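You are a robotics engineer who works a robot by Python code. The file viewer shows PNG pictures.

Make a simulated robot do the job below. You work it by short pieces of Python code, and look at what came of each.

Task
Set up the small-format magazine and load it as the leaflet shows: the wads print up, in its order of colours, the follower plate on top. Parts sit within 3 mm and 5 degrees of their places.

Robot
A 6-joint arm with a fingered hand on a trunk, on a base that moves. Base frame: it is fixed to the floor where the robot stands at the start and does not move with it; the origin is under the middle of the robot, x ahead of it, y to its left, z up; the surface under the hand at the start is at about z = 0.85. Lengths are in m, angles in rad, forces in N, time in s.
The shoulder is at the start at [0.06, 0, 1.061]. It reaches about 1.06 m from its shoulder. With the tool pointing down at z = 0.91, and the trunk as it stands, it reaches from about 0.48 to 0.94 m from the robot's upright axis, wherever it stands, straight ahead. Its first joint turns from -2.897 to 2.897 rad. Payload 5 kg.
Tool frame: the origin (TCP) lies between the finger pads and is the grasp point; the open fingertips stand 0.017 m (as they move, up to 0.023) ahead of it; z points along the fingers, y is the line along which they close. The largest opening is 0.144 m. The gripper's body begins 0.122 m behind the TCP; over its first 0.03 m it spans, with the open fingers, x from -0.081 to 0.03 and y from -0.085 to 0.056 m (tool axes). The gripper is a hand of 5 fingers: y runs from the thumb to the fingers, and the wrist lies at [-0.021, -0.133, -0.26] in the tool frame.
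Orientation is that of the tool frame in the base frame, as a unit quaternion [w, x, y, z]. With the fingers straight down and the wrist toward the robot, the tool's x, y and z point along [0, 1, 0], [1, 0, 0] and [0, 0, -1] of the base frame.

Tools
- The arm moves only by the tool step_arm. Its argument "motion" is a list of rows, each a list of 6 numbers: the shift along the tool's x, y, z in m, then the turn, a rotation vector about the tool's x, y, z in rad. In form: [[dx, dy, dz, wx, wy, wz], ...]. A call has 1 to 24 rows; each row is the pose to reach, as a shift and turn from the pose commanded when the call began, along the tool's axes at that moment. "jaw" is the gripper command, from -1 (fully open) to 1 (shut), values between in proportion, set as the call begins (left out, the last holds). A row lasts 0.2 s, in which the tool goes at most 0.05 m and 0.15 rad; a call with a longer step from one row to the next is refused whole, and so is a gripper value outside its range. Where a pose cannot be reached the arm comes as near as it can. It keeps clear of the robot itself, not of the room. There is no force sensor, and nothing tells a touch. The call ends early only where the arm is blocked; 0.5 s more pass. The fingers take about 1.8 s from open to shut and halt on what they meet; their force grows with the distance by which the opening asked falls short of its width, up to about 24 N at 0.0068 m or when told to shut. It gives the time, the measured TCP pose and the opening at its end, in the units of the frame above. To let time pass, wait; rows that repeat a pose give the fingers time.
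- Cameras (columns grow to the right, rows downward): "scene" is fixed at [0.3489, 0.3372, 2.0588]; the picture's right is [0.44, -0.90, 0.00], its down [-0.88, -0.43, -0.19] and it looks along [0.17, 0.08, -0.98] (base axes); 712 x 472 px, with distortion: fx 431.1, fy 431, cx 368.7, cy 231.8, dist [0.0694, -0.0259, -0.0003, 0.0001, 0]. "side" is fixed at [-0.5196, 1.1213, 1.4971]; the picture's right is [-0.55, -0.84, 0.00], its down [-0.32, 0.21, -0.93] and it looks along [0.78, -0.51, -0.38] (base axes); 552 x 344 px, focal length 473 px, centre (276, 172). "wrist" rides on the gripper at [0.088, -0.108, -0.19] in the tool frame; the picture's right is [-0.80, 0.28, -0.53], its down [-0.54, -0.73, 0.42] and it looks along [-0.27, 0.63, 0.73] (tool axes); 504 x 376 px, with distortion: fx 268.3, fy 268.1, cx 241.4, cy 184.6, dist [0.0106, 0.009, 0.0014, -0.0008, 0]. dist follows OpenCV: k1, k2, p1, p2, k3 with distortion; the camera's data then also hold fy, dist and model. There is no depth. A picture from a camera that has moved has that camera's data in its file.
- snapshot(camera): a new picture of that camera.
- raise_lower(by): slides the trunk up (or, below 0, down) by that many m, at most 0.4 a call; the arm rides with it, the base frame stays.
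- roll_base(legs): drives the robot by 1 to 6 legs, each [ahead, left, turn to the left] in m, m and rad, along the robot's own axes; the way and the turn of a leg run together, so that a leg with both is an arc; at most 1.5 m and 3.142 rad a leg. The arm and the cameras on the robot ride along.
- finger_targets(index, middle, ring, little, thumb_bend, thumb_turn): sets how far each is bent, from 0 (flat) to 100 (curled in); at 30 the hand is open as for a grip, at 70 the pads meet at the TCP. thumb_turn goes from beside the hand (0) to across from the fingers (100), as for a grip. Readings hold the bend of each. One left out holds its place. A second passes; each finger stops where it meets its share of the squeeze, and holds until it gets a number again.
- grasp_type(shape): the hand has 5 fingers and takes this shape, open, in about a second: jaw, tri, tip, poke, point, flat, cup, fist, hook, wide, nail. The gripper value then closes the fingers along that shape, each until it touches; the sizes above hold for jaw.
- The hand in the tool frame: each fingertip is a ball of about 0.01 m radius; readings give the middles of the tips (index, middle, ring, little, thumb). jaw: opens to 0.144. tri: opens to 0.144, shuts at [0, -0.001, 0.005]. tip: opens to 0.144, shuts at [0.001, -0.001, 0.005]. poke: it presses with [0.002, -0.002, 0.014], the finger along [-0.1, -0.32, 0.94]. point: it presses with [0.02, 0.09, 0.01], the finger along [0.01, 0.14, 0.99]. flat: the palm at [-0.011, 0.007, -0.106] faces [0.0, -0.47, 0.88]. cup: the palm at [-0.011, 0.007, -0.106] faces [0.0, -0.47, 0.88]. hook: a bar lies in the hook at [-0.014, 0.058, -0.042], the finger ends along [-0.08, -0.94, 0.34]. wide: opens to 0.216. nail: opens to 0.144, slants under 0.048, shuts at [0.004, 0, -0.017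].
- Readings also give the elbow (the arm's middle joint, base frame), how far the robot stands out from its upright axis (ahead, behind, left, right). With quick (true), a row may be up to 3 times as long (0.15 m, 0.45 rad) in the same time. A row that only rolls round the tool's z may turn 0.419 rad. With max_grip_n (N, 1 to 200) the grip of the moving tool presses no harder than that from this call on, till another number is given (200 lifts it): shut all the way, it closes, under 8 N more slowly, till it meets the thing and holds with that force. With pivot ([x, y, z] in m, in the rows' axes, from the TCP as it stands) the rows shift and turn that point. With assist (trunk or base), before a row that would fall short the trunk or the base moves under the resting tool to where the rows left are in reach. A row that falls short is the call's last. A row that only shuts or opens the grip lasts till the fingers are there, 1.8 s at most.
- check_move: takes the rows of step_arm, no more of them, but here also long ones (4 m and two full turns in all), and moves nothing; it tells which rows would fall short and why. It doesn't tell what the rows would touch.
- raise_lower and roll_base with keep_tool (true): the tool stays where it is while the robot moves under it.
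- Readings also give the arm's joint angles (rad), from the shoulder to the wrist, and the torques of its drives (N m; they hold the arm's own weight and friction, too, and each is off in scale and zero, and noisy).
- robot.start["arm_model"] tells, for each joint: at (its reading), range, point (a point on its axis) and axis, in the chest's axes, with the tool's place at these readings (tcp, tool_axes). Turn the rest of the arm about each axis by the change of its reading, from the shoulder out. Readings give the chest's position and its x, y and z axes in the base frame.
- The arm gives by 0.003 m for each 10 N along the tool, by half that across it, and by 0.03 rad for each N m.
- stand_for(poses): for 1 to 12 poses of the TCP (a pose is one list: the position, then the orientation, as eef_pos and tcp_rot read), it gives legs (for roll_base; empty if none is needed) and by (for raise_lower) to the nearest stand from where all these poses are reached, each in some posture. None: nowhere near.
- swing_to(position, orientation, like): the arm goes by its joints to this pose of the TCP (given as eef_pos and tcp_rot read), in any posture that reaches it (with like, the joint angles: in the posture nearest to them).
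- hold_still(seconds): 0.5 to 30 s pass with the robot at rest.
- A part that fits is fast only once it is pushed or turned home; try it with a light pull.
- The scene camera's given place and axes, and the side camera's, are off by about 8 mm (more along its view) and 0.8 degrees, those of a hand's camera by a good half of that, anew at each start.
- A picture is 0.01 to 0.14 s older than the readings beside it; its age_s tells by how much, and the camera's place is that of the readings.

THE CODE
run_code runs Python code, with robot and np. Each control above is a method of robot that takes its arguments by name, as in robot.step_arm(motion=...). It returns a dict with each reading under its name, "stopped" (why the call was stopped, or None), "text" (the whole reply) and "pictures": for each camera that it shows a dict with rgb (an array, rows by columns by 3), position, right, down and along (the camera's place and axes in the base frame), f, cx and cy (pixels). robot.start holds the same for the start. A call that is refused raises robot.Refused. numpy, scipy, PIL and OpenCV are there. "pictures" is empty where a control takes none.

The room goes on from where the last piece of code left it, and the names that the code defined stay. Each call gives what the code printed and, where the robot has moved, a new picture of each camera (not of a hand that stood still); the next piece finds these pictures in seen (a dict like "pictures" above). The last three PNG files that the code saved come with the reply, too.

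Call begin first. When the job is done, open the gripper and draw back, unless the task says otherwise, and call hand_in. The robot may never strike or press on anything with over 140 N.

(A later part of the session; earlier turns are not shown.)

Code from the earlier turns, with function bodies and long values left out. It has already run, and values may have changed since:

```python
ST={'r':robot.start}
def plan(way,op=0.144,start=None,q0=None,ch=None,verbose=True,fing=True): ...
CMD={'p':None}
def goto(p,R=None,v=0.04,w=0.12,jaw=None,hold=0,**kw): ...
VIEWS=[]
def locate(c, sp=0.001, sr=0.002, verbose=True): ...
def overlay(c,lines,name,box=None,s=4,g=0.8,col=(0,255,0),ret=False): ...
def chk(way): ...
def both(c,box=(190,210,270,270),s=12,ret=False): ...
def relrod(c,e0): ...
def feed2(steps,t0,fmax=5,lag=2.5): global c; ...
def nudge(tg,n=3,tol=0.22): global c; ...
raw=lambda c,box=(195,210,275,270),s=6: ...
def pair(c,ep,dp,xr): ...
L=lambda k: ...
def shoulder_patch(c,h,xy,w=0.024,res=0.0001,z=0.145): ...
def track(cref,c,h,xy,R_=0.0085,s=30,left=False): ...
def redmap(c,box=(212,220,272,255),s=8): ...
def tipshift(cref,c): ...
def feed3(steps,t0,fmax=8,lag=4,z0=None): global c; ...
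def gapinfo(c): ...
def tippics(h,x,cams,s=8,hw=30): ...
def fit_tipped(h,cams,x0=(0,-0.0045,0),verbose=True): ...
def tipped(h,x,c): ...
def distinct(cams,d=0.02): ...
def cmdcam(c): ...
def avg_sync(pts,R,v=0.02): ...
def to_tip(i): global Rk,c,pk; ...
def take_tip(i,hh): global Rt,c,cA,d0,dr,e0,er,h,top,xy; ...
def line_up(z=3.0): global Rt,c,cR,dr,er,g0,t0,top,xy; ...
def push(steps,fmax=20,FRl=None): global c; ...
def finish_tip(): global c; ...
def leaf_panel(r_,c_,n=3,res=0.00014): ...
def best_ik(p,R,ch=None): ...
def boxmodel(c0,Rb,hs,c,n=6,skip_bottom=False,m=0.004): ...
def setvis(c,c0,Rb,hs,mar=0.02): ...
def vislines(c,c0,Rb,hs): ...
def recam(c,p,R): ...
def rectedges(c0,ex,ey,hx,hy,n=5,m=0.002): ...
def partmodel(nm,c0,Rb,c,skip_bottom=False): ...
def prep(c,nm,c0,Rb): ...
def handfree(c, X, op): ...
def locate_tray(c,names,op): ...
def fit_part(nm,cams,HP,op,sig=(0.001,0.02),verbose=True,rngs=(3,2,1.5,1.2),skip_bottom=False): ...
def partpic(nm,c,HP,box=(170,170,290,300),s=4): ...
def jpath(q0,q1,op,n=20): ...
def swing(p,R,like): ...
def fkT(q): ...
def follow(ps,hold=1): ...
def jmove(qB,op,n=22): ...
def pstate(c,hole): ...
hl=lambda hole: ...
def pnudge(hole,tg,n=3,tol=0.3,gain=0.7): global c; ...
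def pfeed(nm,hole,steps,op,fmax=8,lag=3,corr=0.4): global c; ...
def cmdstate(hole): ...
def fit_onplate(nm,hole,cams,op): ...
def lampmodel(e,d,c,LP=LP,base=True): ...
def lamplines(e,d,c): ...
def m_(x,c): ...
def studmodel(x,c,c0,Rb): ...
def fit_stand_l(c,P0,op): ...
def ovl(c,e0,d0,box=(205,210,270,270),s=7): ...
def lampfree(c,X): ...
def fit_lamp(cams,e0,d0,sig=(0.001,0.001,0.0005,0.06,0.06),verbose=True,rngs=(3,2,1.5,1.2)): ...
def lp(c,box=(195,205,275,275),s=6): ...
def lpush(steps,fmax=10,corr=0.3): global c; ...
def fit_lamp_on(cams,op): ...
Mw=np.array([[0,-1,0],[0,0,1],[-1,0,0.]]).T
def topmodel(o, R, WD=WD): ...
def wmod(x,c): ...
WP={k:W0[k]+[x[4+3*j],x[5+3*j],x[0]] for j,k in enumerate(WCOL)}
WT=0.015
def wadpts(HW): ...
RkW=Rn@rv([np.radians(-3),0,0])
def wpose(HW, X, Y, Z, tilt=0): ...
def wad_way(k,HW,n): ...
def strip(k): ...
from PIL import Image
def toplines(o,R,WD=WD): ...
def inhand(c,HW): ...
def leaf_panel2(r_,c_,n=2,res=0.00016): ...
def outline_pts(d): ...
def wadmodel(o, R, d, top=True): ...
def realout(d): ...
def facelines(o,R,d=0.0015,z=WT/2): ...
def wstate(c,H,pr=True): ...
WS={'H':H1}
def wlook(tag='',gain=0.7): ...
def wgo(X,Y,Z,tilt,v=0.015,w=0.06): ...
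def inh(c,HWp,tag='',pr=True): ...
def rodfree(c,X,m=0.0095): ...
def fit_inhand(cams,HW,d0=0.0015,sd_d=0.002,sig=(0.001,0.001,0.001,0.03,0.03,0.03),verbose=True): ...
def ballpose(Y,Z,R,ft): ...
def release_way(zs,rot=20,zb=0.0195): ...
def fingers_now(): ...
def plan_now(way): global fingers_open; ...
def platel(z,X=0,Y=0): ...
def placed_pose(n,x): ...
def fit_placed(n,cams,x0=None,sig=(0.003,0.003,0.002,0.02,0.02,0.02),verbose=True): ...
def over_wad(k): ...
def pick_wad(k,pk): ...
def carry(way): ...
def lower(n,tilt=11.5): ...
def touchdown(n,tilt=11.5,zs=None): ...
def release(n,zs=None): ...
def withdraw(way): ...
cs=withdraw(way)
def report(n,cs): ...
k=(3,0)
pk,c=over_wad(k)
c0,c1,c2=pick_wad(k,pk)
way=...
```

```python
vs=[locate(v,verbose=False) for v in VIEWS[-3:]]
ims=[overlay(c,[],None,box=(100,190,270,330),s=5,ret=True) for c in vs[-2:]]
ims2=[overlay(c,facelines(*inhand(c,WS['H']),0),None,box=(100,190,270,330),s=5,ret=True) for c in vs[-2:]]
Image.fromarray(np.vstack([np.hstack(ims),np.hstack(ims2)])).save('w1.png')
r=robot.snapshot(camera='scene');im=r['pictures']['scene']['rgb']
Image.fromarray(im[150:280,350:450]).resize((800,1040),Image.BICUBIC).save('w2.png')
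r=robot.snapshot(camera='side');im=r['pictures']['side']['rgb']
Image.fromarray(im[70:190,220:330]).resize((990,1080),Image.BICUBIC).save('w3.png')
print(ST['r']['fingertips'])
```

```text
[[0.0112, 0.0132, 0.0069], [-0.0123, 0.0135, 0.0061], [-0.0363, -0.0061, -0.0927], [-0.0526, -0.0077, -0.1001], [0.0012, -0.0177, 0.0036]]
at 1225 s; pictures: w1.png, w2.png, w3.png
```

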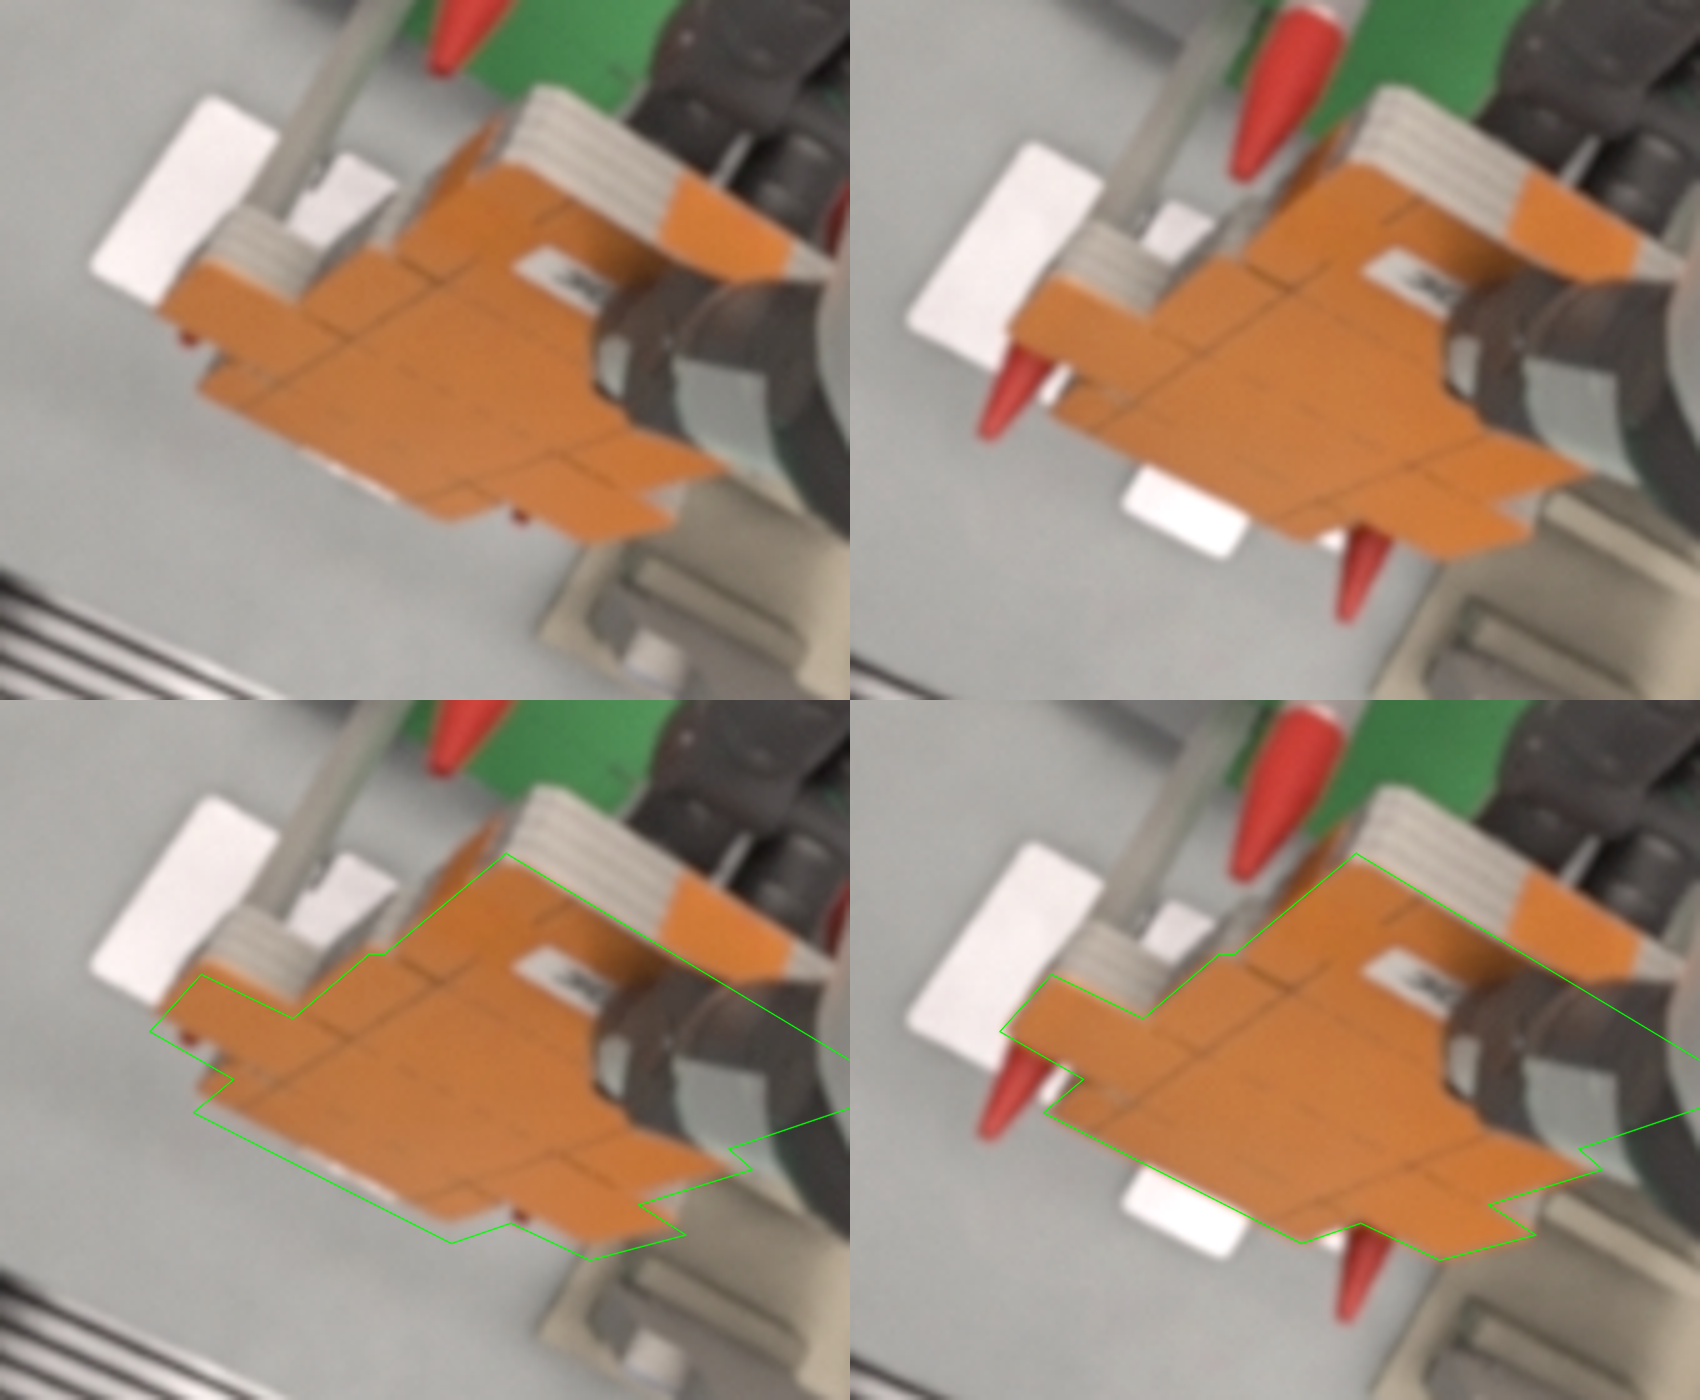

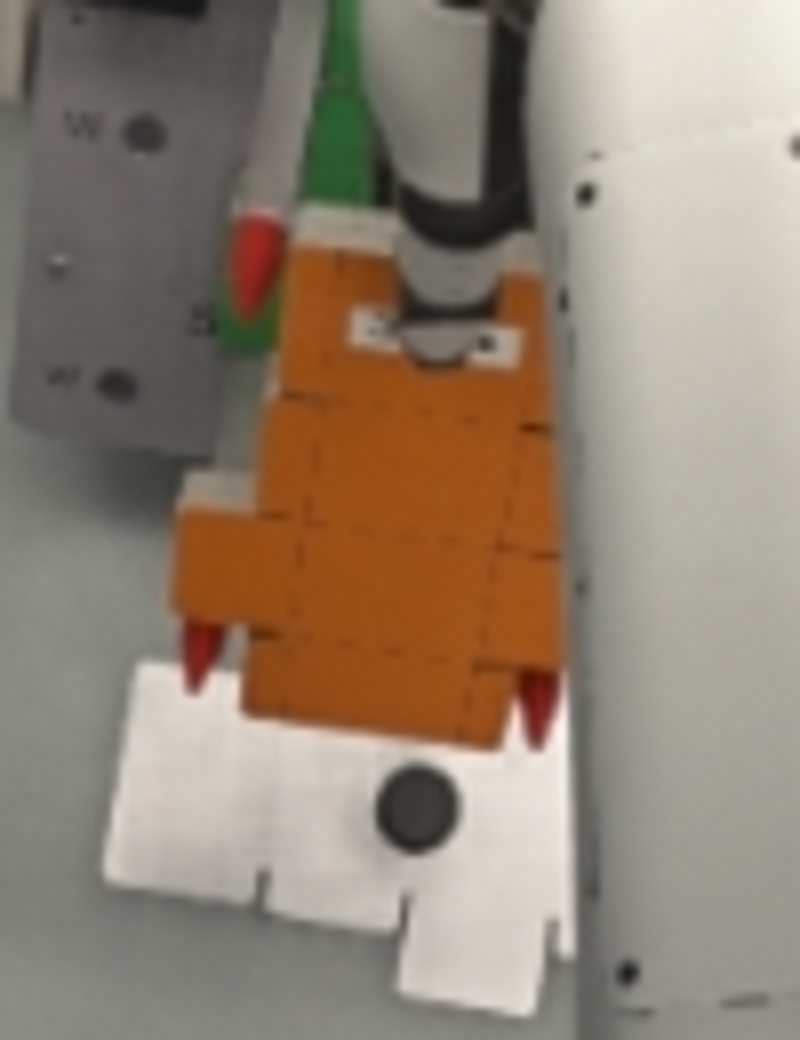

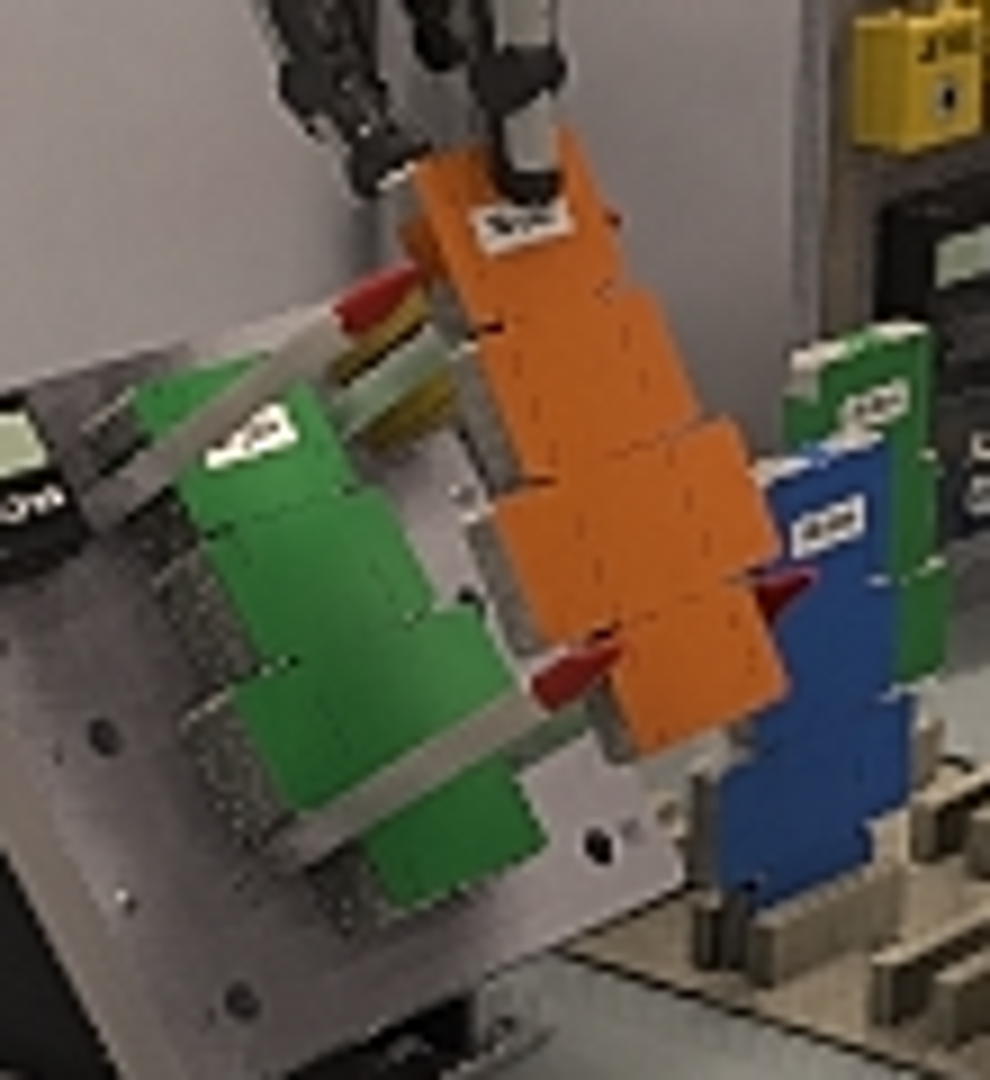

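```python
wgo(0,-0.0995,0.142,11.5,v=0.004,w=0.02);c,s=wlook(gain=0.5);print(np.array(ST['r']['fingertips'])[[0,1,4]].tolist())
wgo(0,-0.0995,0.135,11.5,v=0.004,w=0.02);c,s=wlook(gain=0.5);print(np.array(ST['r']['fingertips'])[[0,1,4]].tolist())
wgo(0,-0.0995,0.12,11.5,v=0.005,w=0.02);c,s=wlook(gain=0.5);print(np.array(ST['r']['fingertips'])[[0,1,4]].tolist())
r=robot.snapshot(camera='scene');im=r['pictures']['scene']['rgb']
Image.fromarray(im[150:280,350:450]).resize((800,1040),Image.BICUBIC).save('w2.png')
```

```text
in hand: o [ 1.3 -2.6 -8.4] rot [ 3.13 -0.44  1.52] | bottom [  0.9 -98.8 140.2] top [  0.   97.3 182. ] tilt 12.0 roll 0.0 yaw 0.25
[[0.0112, 0.0132, 0.0069], [-0.0118, 0.0121, 0.0056], [0.0012, -0.0177, 0.0036]]
 in hand: o [ 1.2 -2.6 -8.4] rot [ 2.97 -0.46  1.39] | bottom [  1.1 -99.4 135.3] top [  0.3  97.1 174.8] tilt 11.4 roll 0.1 yaw 0.24
[[0.0112, 0.0132, 0.0069], [-0.0122, 0.013, 0.006], [0.0012, -0.0177, 0.0036]]
 in hand: o [ 0.8 -2.6 -8.5] rot [ 3.07 -0.29  1.39] | bottom [   0.9 -100.2  120. ] top [  1.6  96.3 159.6] tilt 11.4 roll -0.3 yaw -0.12
[[0.0121, 0.0117, 0.0063], [-0.0135, 0.0128, 0.0059], [-0.0001, -0.0175, 0.0038]]
at 1228 s; pictures: scene, wrist, side, w2.png
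```

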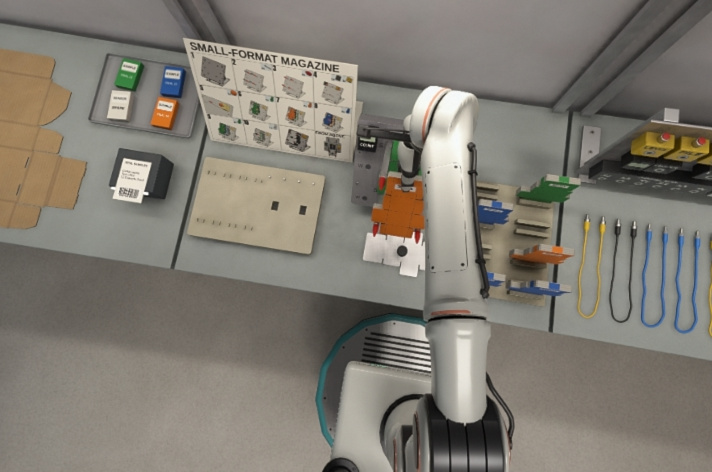

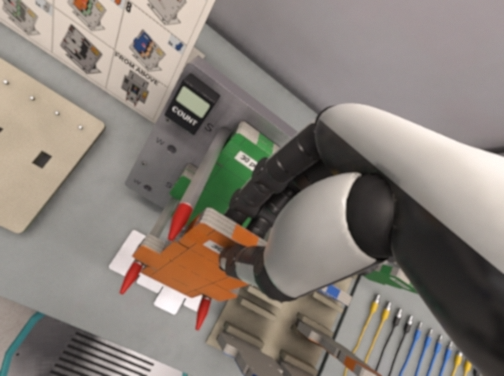

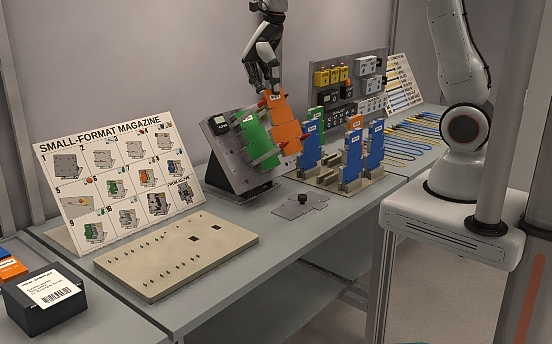

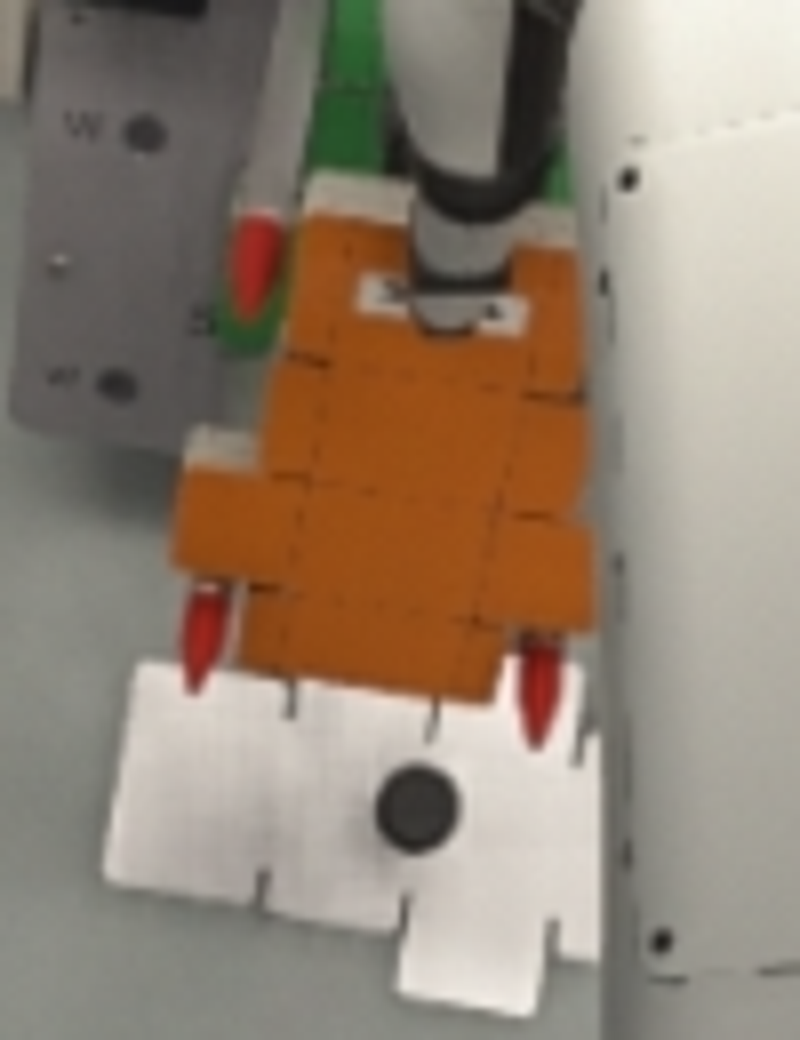

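```python
def lower(n,tilt=11.5,zstart=1):
    zs=WT*n;Y_=-0.0995-0.022*zs;cs=[]
    Zs=[z for z in (0.185,0.165,0.15,0.135,0.12,0.095,0.07,0.045) if zs+0.02<z<zstart]+[zs+0.014,zs+0.004]
    for Z_ in Zs:
        for tr in range(3):
            wgo(0,Y_,Z_,tilt,v=0.008,w=0.04);c,s=wlook(gain=0.6);cs.append(c)
            if abs(s[0][2]-Z_*1000)>7 or abs(s[0][0])>6: print('CHECK');raise RuntimeError('off')
            if abs(s[0][2]-Z_*1000)<3 and abs(s[0][0])<2 and abs(s[1][0])<2:break
        else: raise RuntimeError('not centred')
    return cs
cs=lower(2,zstart=0.11);s=touchdown(2);way,c=release(2)
```

```text
in hand: o [ 0.7 -2.6 -8.4] rot [ 3.02 -0.35  1.36] | bottom [  -1.6 -101.    95.3] top [ -0.4  95.6 135. ] tilt 11.4 roll 0.1 yaw -0.37
 in hand: o [ 0.6 -2.4 -8.5] rot [2.48 0.78 0.58] | bottom [  -2.3 -101.3   71.4] top [  0.1  95.4 110.2] tilt 11.2 roll -1.1 yaw -0.48
 in hand: o [ 0.6 -2.3 -8.4] rot [2.4  0.8  0.48] | bottom [ -0.8 -99.8  71.3] top [ -0.6  96.8 110.7] tilt 11.3 roll -0.0 yaw -0.06
 in hand: o [ 0.5 -2.2 -8.5] rot [2.14 0.98 0.39] | bottom [  -0.6 -100.4   44.1] top [-0.  96.2 83.4] tilt 11.3 roll -0.3 yaw -0.11
 in hand: o [ 0.5 -2.3 -8.4] rot [2.31 0.99 0.43] | bottom [ -0.8 -99.1  34. ] top [ 0.  97.2 74.7] tilt 11.7 roll 0.0 yaw -0.26
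 in hand: o [ 0.5 -2.3 -8.5] rot [2.29 1.01 0.19] | bottom [   0.5 -102.1   30.9] top [ 0.4 94.5 70.3] tilt 11.3 roll 0.4 yaw -0.05
 in hand: o [ 0.5 -2.3 -8.4] rot [2.23 1.02 0.33] | bottom [   1.3 -101.1   29.7] top [ 0.8 95.5 69.3] tilt 11.4 roll 0.4 yaw 0.06
balls [ 1.4 81.8 57.3] [[0.0117, 0.013, 0.0068], [-0.0116, 0.0143, 0.0073], [-0.0038, -0.0477, 0.0039]]
at 1236 s; pictures: scene, wrist, side
```

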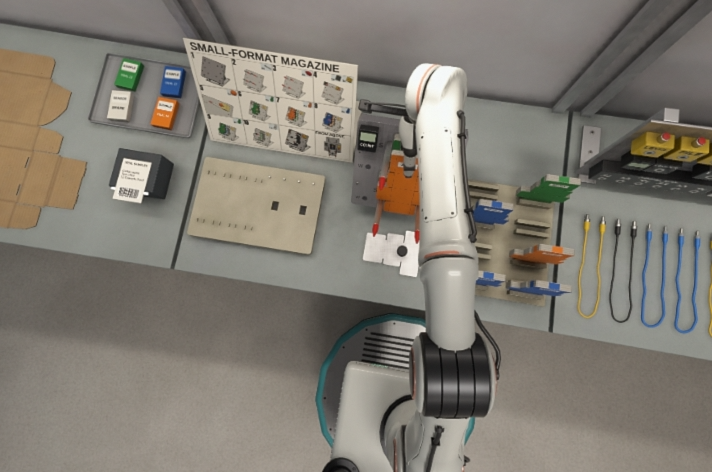

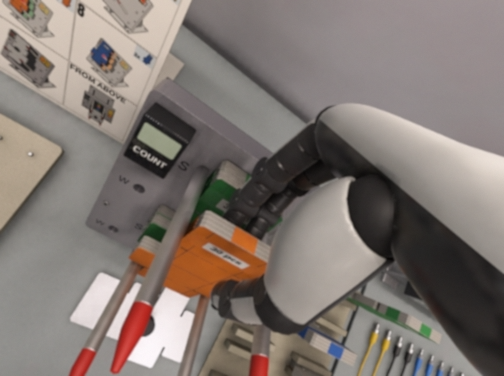

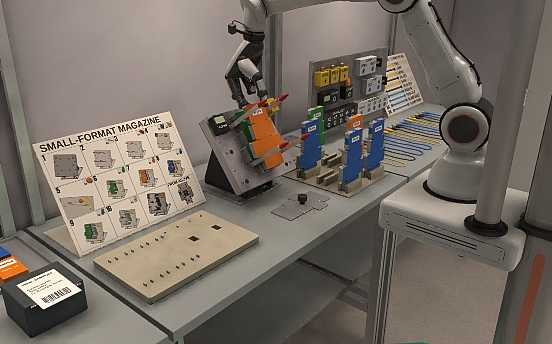

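```python
cs=withdraw(way);report(2,cs)
```

```text
fit [ 1.12 -2.02 -1.07  4.36 -4.7   2.42] sd [0.13 0.24 0.32 1.9  3.04 1.43] n [33, 38, 42, 41] rms 0.27
wad 2 offset mm [ 1.1 -2.  -1.1] deg [ 0.25 -0.27  0.14]
at 1246 s; pictures: scene, wrist, side, w1.png, w2.png
```

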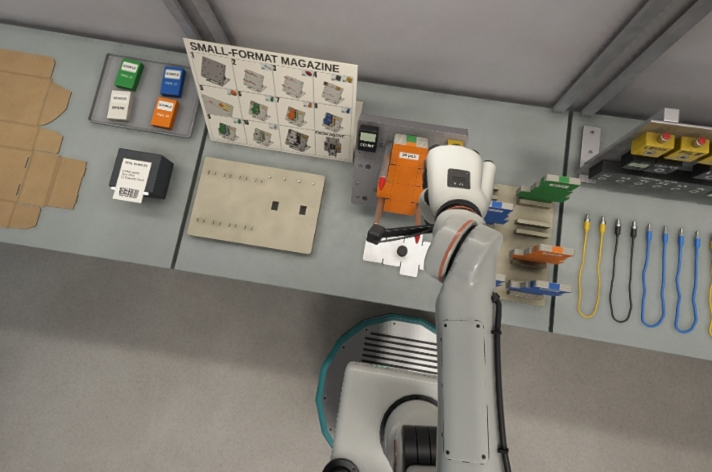

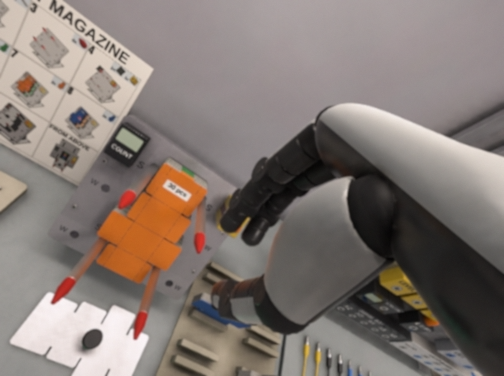

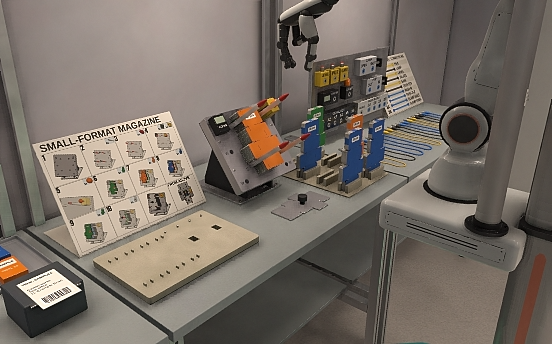

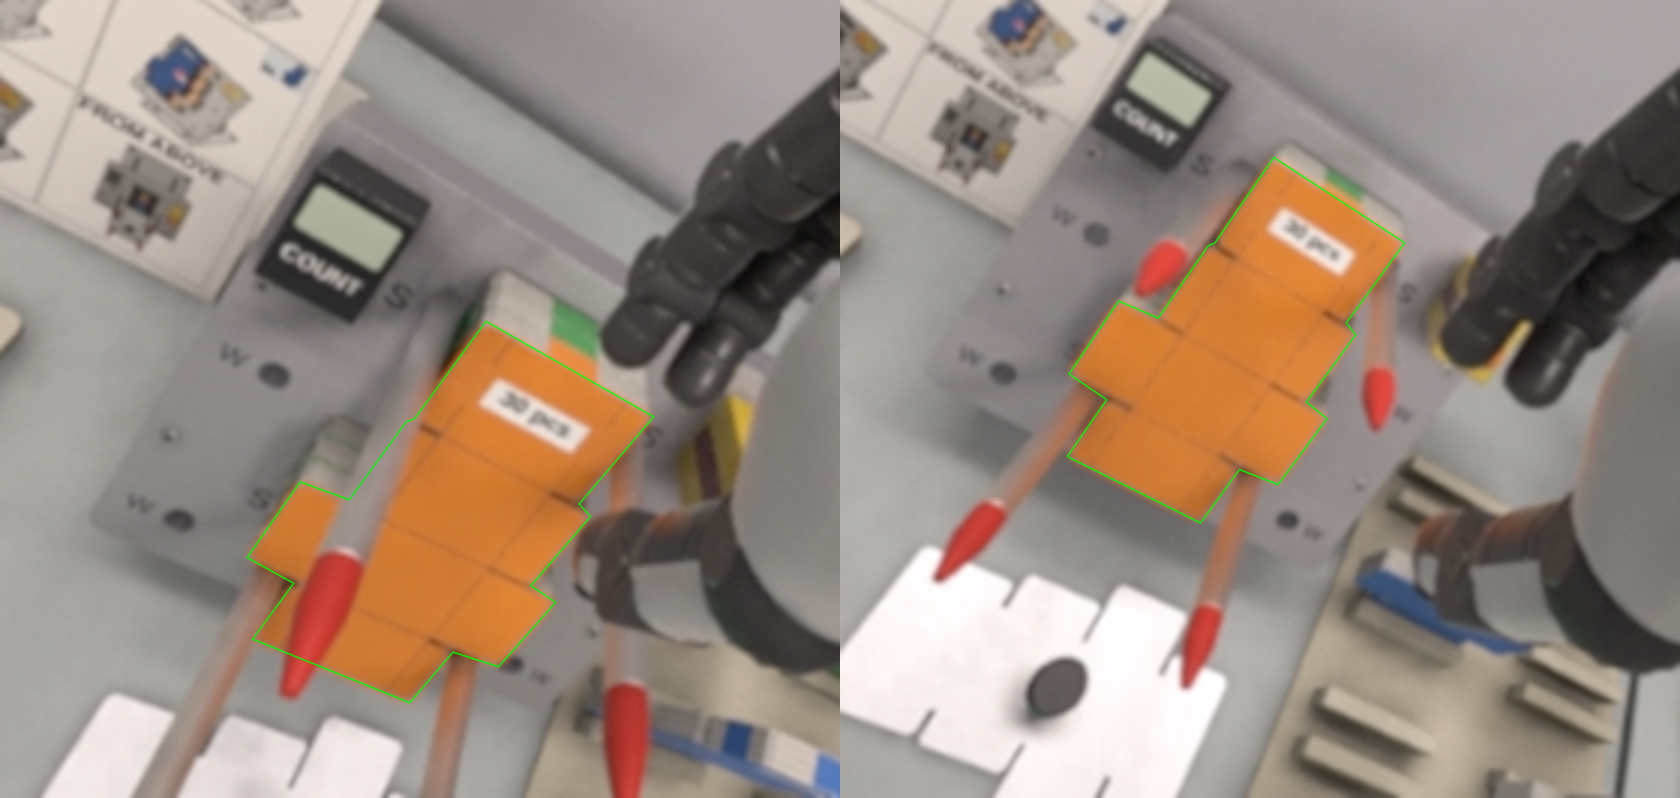

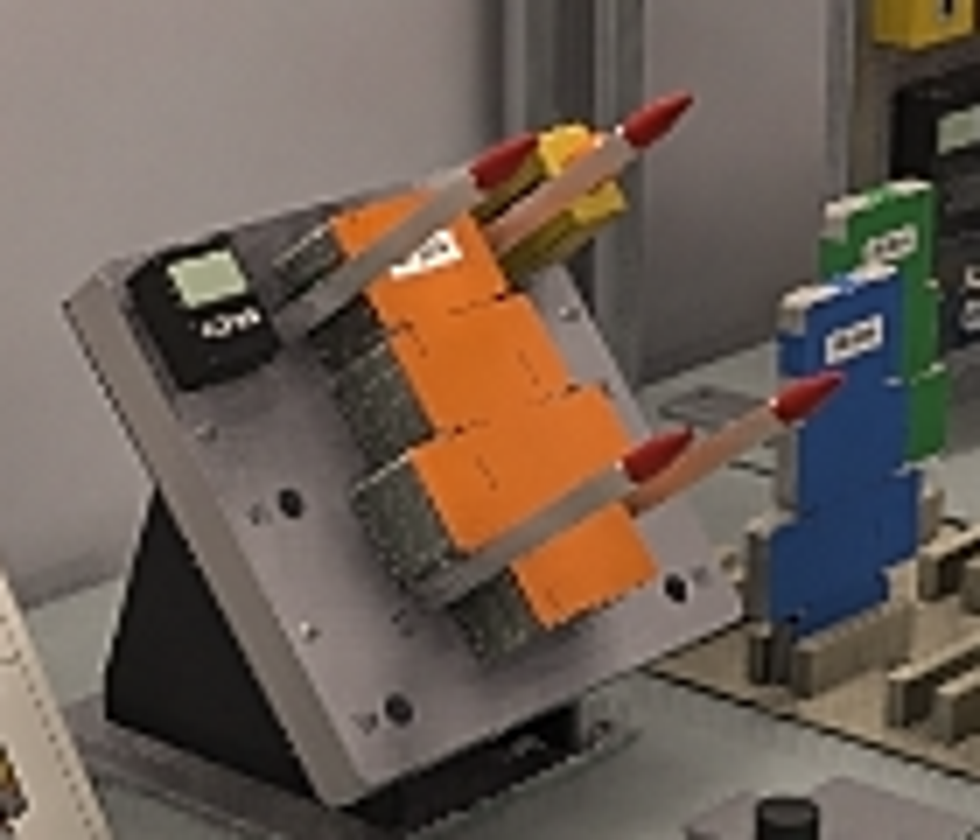

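```python
k=(1,1)
goto(np.r_[0.66,-0.034,1.24],RkW,v=0.035)
pk,c=over_wad(k)
print(c['tp']-CMD['p'],ST['r']['joint angles'],ST['r']['opening'])
overlay(c,toplines(WP[k],Mw),'w1.png',box=(110,160,330,340),s=4)
```

```text
every row is in reach
[ 0.0023  0.0001 -0.0006] [0.721, 0.051, 0.0, 2.107, 0.679, 0.7, -1.539] 0.0371
at 1254 s; pictures: scene, wrist, side, w1.png
```

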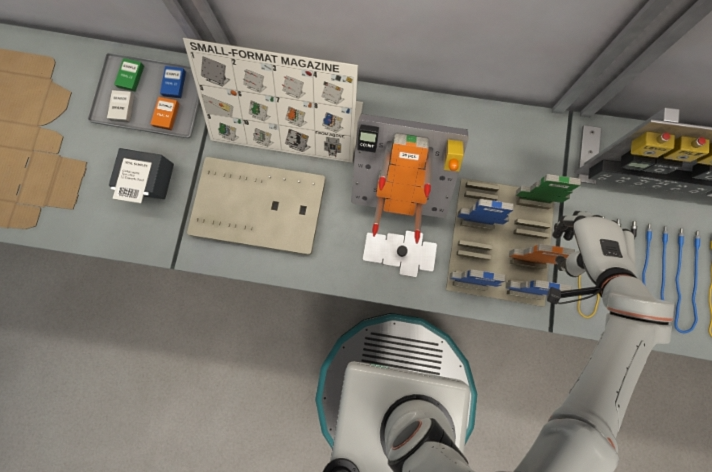

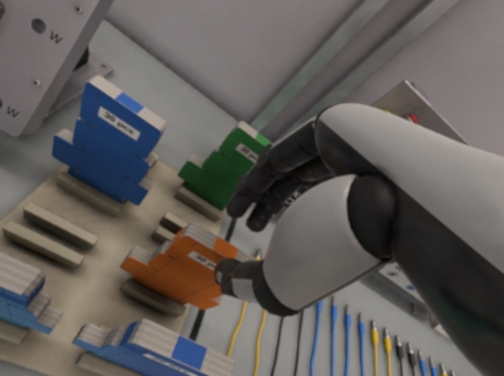

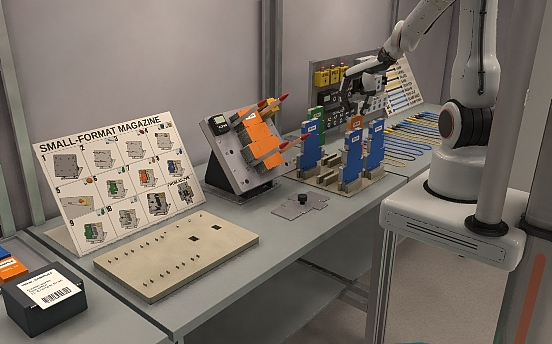

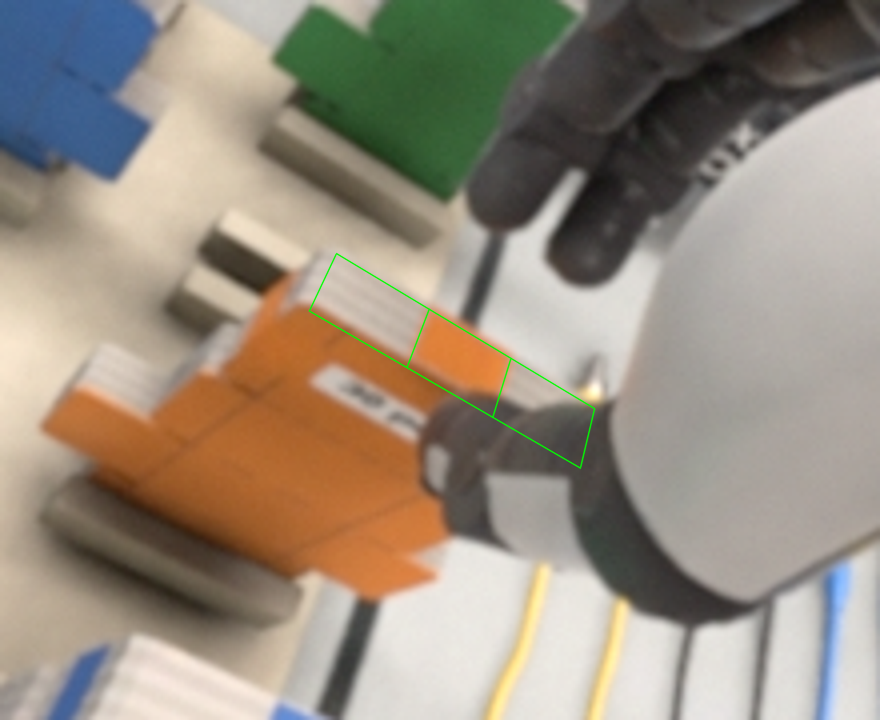

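```python
c0,c1,c2=pick_wad(k,pk)
Image.fromarray(np.hstack([overlay(c,facelines(*inhand(c,WS['H']),0),None,box=(110,185,290,320),s=5,ret=True) for c in (c1,c2)])).save('w1.png')
n=3
way=[(pk+[0,0,0.235],RkW),wpose(WS['H'],0.06,-0.06,0.26,15),wpose(WS['H'],0,-0.1,0.205,12)]
plan(way,op=0.012);print(chk(way))
```

```text
offsets [[2.7, -0.1, -0.4], [2.4, -0.8, -0.3], [3.4, -0.2, -1.5]] [ 0.03 -0.07  0.26]
opening 0.0089 [[0.0121, 0.0114, 0.0043], [-0.0122, 0.0122, 0.0067], [0.0004, -0.0188, 0.0039]]
fit [  0.14  -0.05   1.31   3.6  -25.    -6.38  -0.2 ] sd [0.34 0.67 0.45 1.87 3.29 2.33 0.16] n [52] rms 0.31
fit [ 0.16 -0.05  1.32  0.77  0.08  1.43 -0.16] sd [0.26 0.52 0.36 1.41 2.37 1.61 0.14] n [50, 54] rms 0.29
 in hand: o [-0.5 -2.1 -9. ] rot [ 0.31 -1.38 -0.21] | 
ik 0.0000 dq 0.04 [ 0.72 -0.09  0.    1.75  0.22  1.16 -1.23] {}
ik 0.0000 dq 0.06 [-0.09 -0.12  0.    1.61 -0.5   1.62 -0.42] {'w00t': (0.058, 50)}
ik 0.0000 dq 0.04 [-0.21  0.01  0.    1.64 -0.47  1.48 -0.23] {'rod_ur': (0.05, 15), 'rod_lr': (0.03, 49), 'rod_ul': (0.049, 14), 'rod_ll': (0.03, 56)}
every row is in reach
fingertips at the last pose, as now bent (base frame): [[0.565, 0.385, 1.235], [0.572, 0.362, 1.234], [0.601, 0.345, 1.332], [0.607, 0.33, 1.339], [0.542, 0.365, 1.248]]
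at 1263 s; pictures: scene, wrist, side, w1.png
```

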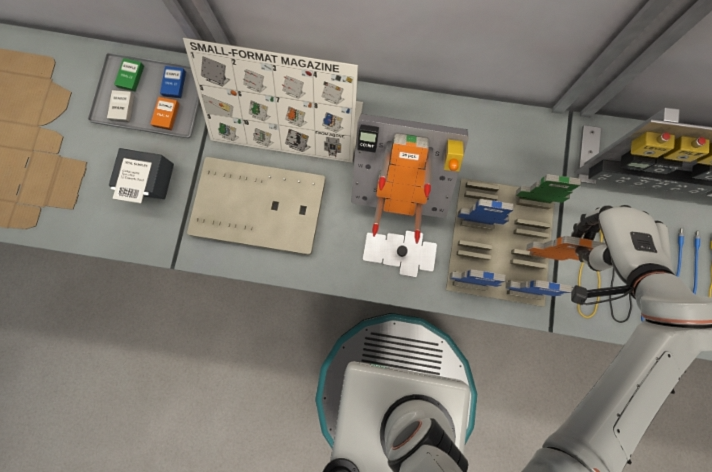

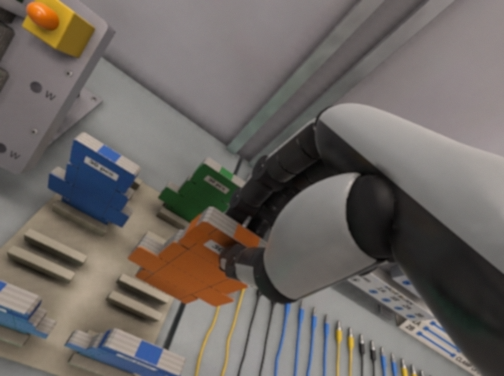

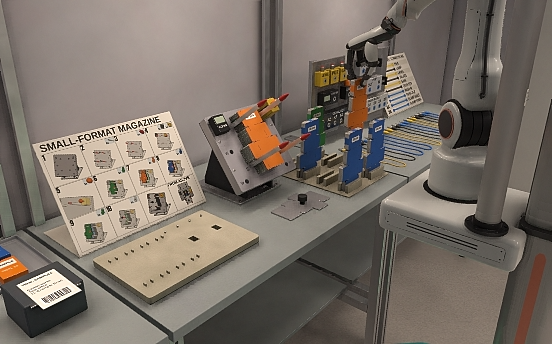

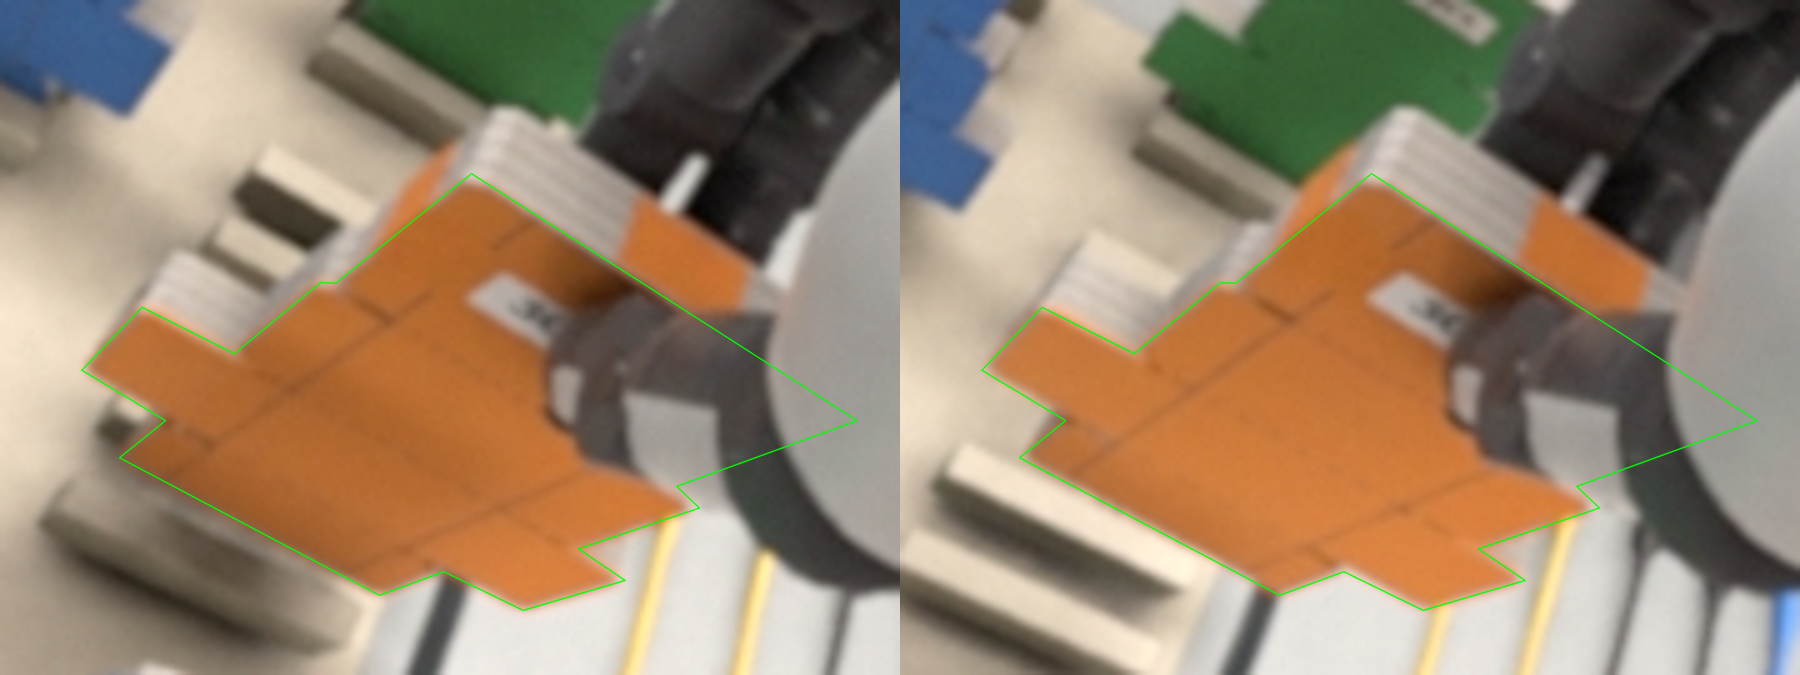

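```python
def touchdown(n,tilt=11.5,zs=None,tol=0.4):
    zs=WT*n if zs is None else zs;Y_=-0.0997-0.022*zs
    wgo(0,Y_,zs+0.0008,tilt,v=0.004);c,s=wlook(gain=0.5)
    for i in range(6):
        xm=(s[0][0]+s[1][0])/2
        if abs(xm)<tol and abs(s[0][0])<1.0 and abs(s[1][0])<1.0 and s[0][2]<zs*1000+0.8:break
        wgo(0,Y_,zs+0.0,tilt,v=0.004);c,s=wlook(gain=0.5)
    return s
c=carry(way);cs=lower(3);s=touchdown(3)
```

```text
in hand: o [-0.2 -2.9 -9. ] rot [ 2.6  -1.01  0.19] | bottom [ 60.4 -57.7 252.9] top [ 59.9 133.5 313.2] tilt 17.5 roll -0.3 yaw 0.26
 in hand: o [-0.2 -3.1 -9. ] rot [ 3.29 -1.    0.23] | bottom [  -0.7 -100.   203.3] top [ -0.9  95.6 247.1] tilt 12.6 roll -0.1 yaw 0.07
 in hand: o [-0.2 -3.1 -9. ] rot [ 3.31 -1.04  0.32] | bottom [  1.3 -99.9 186.1] top [ -0.1  96.6 226.1] tilt 11.5 roll 0.1 yaw 0.40
 in hand: o [-0.2 -3.2 -9.1] rot [ 3.41 -1.07  0.34] | bottom [  1.3 -99.9 164.7] top [  1.1  96.5 205.2] tilt 11.7 roll -0.1 yaw 0.06
 in hand: o [-0.2 -3.2 -9. ] rot [ 3.49 -1.16  0.37] | bottom [   0.8 -100.3  149. ] top [  0.7  96.1 189.5] tilt 11.7 roll -0.0 yaw 0.02
 in hand: o [-0.2 -3.2 -9. ] rot [ 3.81 -1.15  0.4 ] | bottom [  0.5 -99.8 133.3] top [  0.1  96.4 174.5] tilt 11.9 roll -0.0 yaw 0.12
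 in hand: o [-0.4 -3.3 -8.9] rot [ 3.76 -0.68 -1.26] | bottom [  -7.6 -101.2  121. ] top [ -0.4  95.4 159.5] tilt 11.1 roll -0.7 yaw -1.96
CHECK
Traceback (most recent call last):
  File "code225", line 9, in <module>
    c=carry(way);cs=lower(3);s=touchdown(3)
                    ~~~~~^^^
  File "code221", line 7, in lower
    if abs(s[0][2]-Z_*1000)>7 or abs(s[0][0])>6: print('CHECK');raise RuntimeError('off')
                                                                ^^^^^^^^^^^^^^^^^^^^^^^^^
RuntimeError: off
at 1275 s; pictures: scene, wrist, side
```

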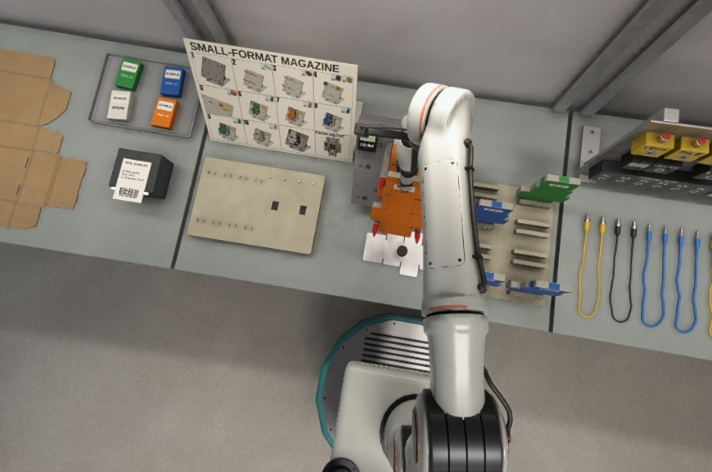

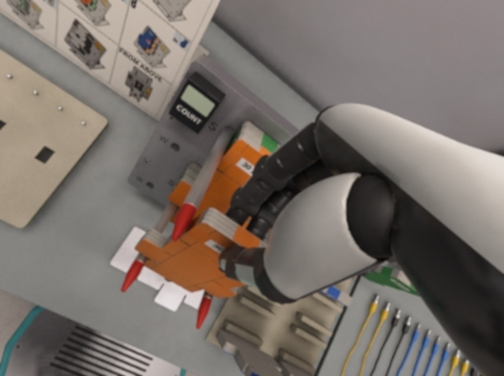

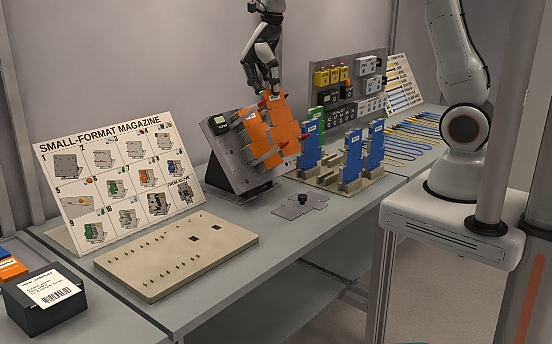

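```python
def diag():
    vs=[locate(v,verbose=False) for v in VIEWS[-2:]]
    ims=[overlay(c,[],None,box=(100,190,270,330),s=5,ret=True) for c in vs[-2:]]
    ims2=[overlay(c,facelines(*inhand(c,WS['H']),0),None,box=(100,190,270,330),s=5,ret=True) for c in vs[-2:]]
    Image.fromarray(np.vstack([np.hstack(ims),np.hstack(ims2)])).save('w1.png')
    r=robot.snapshot(camera='scene');im=r['pictures']['scene']['rgb']
    Image.fromarray(im[150:280,350:450]).resize((800,1040),Image.BICUBIC).save('w2.png')
    for v in VIEWS[-3:]:print(v['tips'][[0,1,4]].tolist())
diag()
```

```text
[[0.0124, 0.012, 0.0066], [-0.0134, 0.0112, 0.0061], [0.0004, -0.0188, 0.0039]]
[[0.0124, 0.012, 0.0066], [-0.0134, 0.0112, 0.0061], [0.0004, -0.0188, 0.0039]]
[[0.012, 0.0117, 0.0051], [-0.0131, 0.0109, 0.0055], [0.0004, -0.0188, 0.0039]]
at 1275 s; pictures: w1.png, w2.png
```

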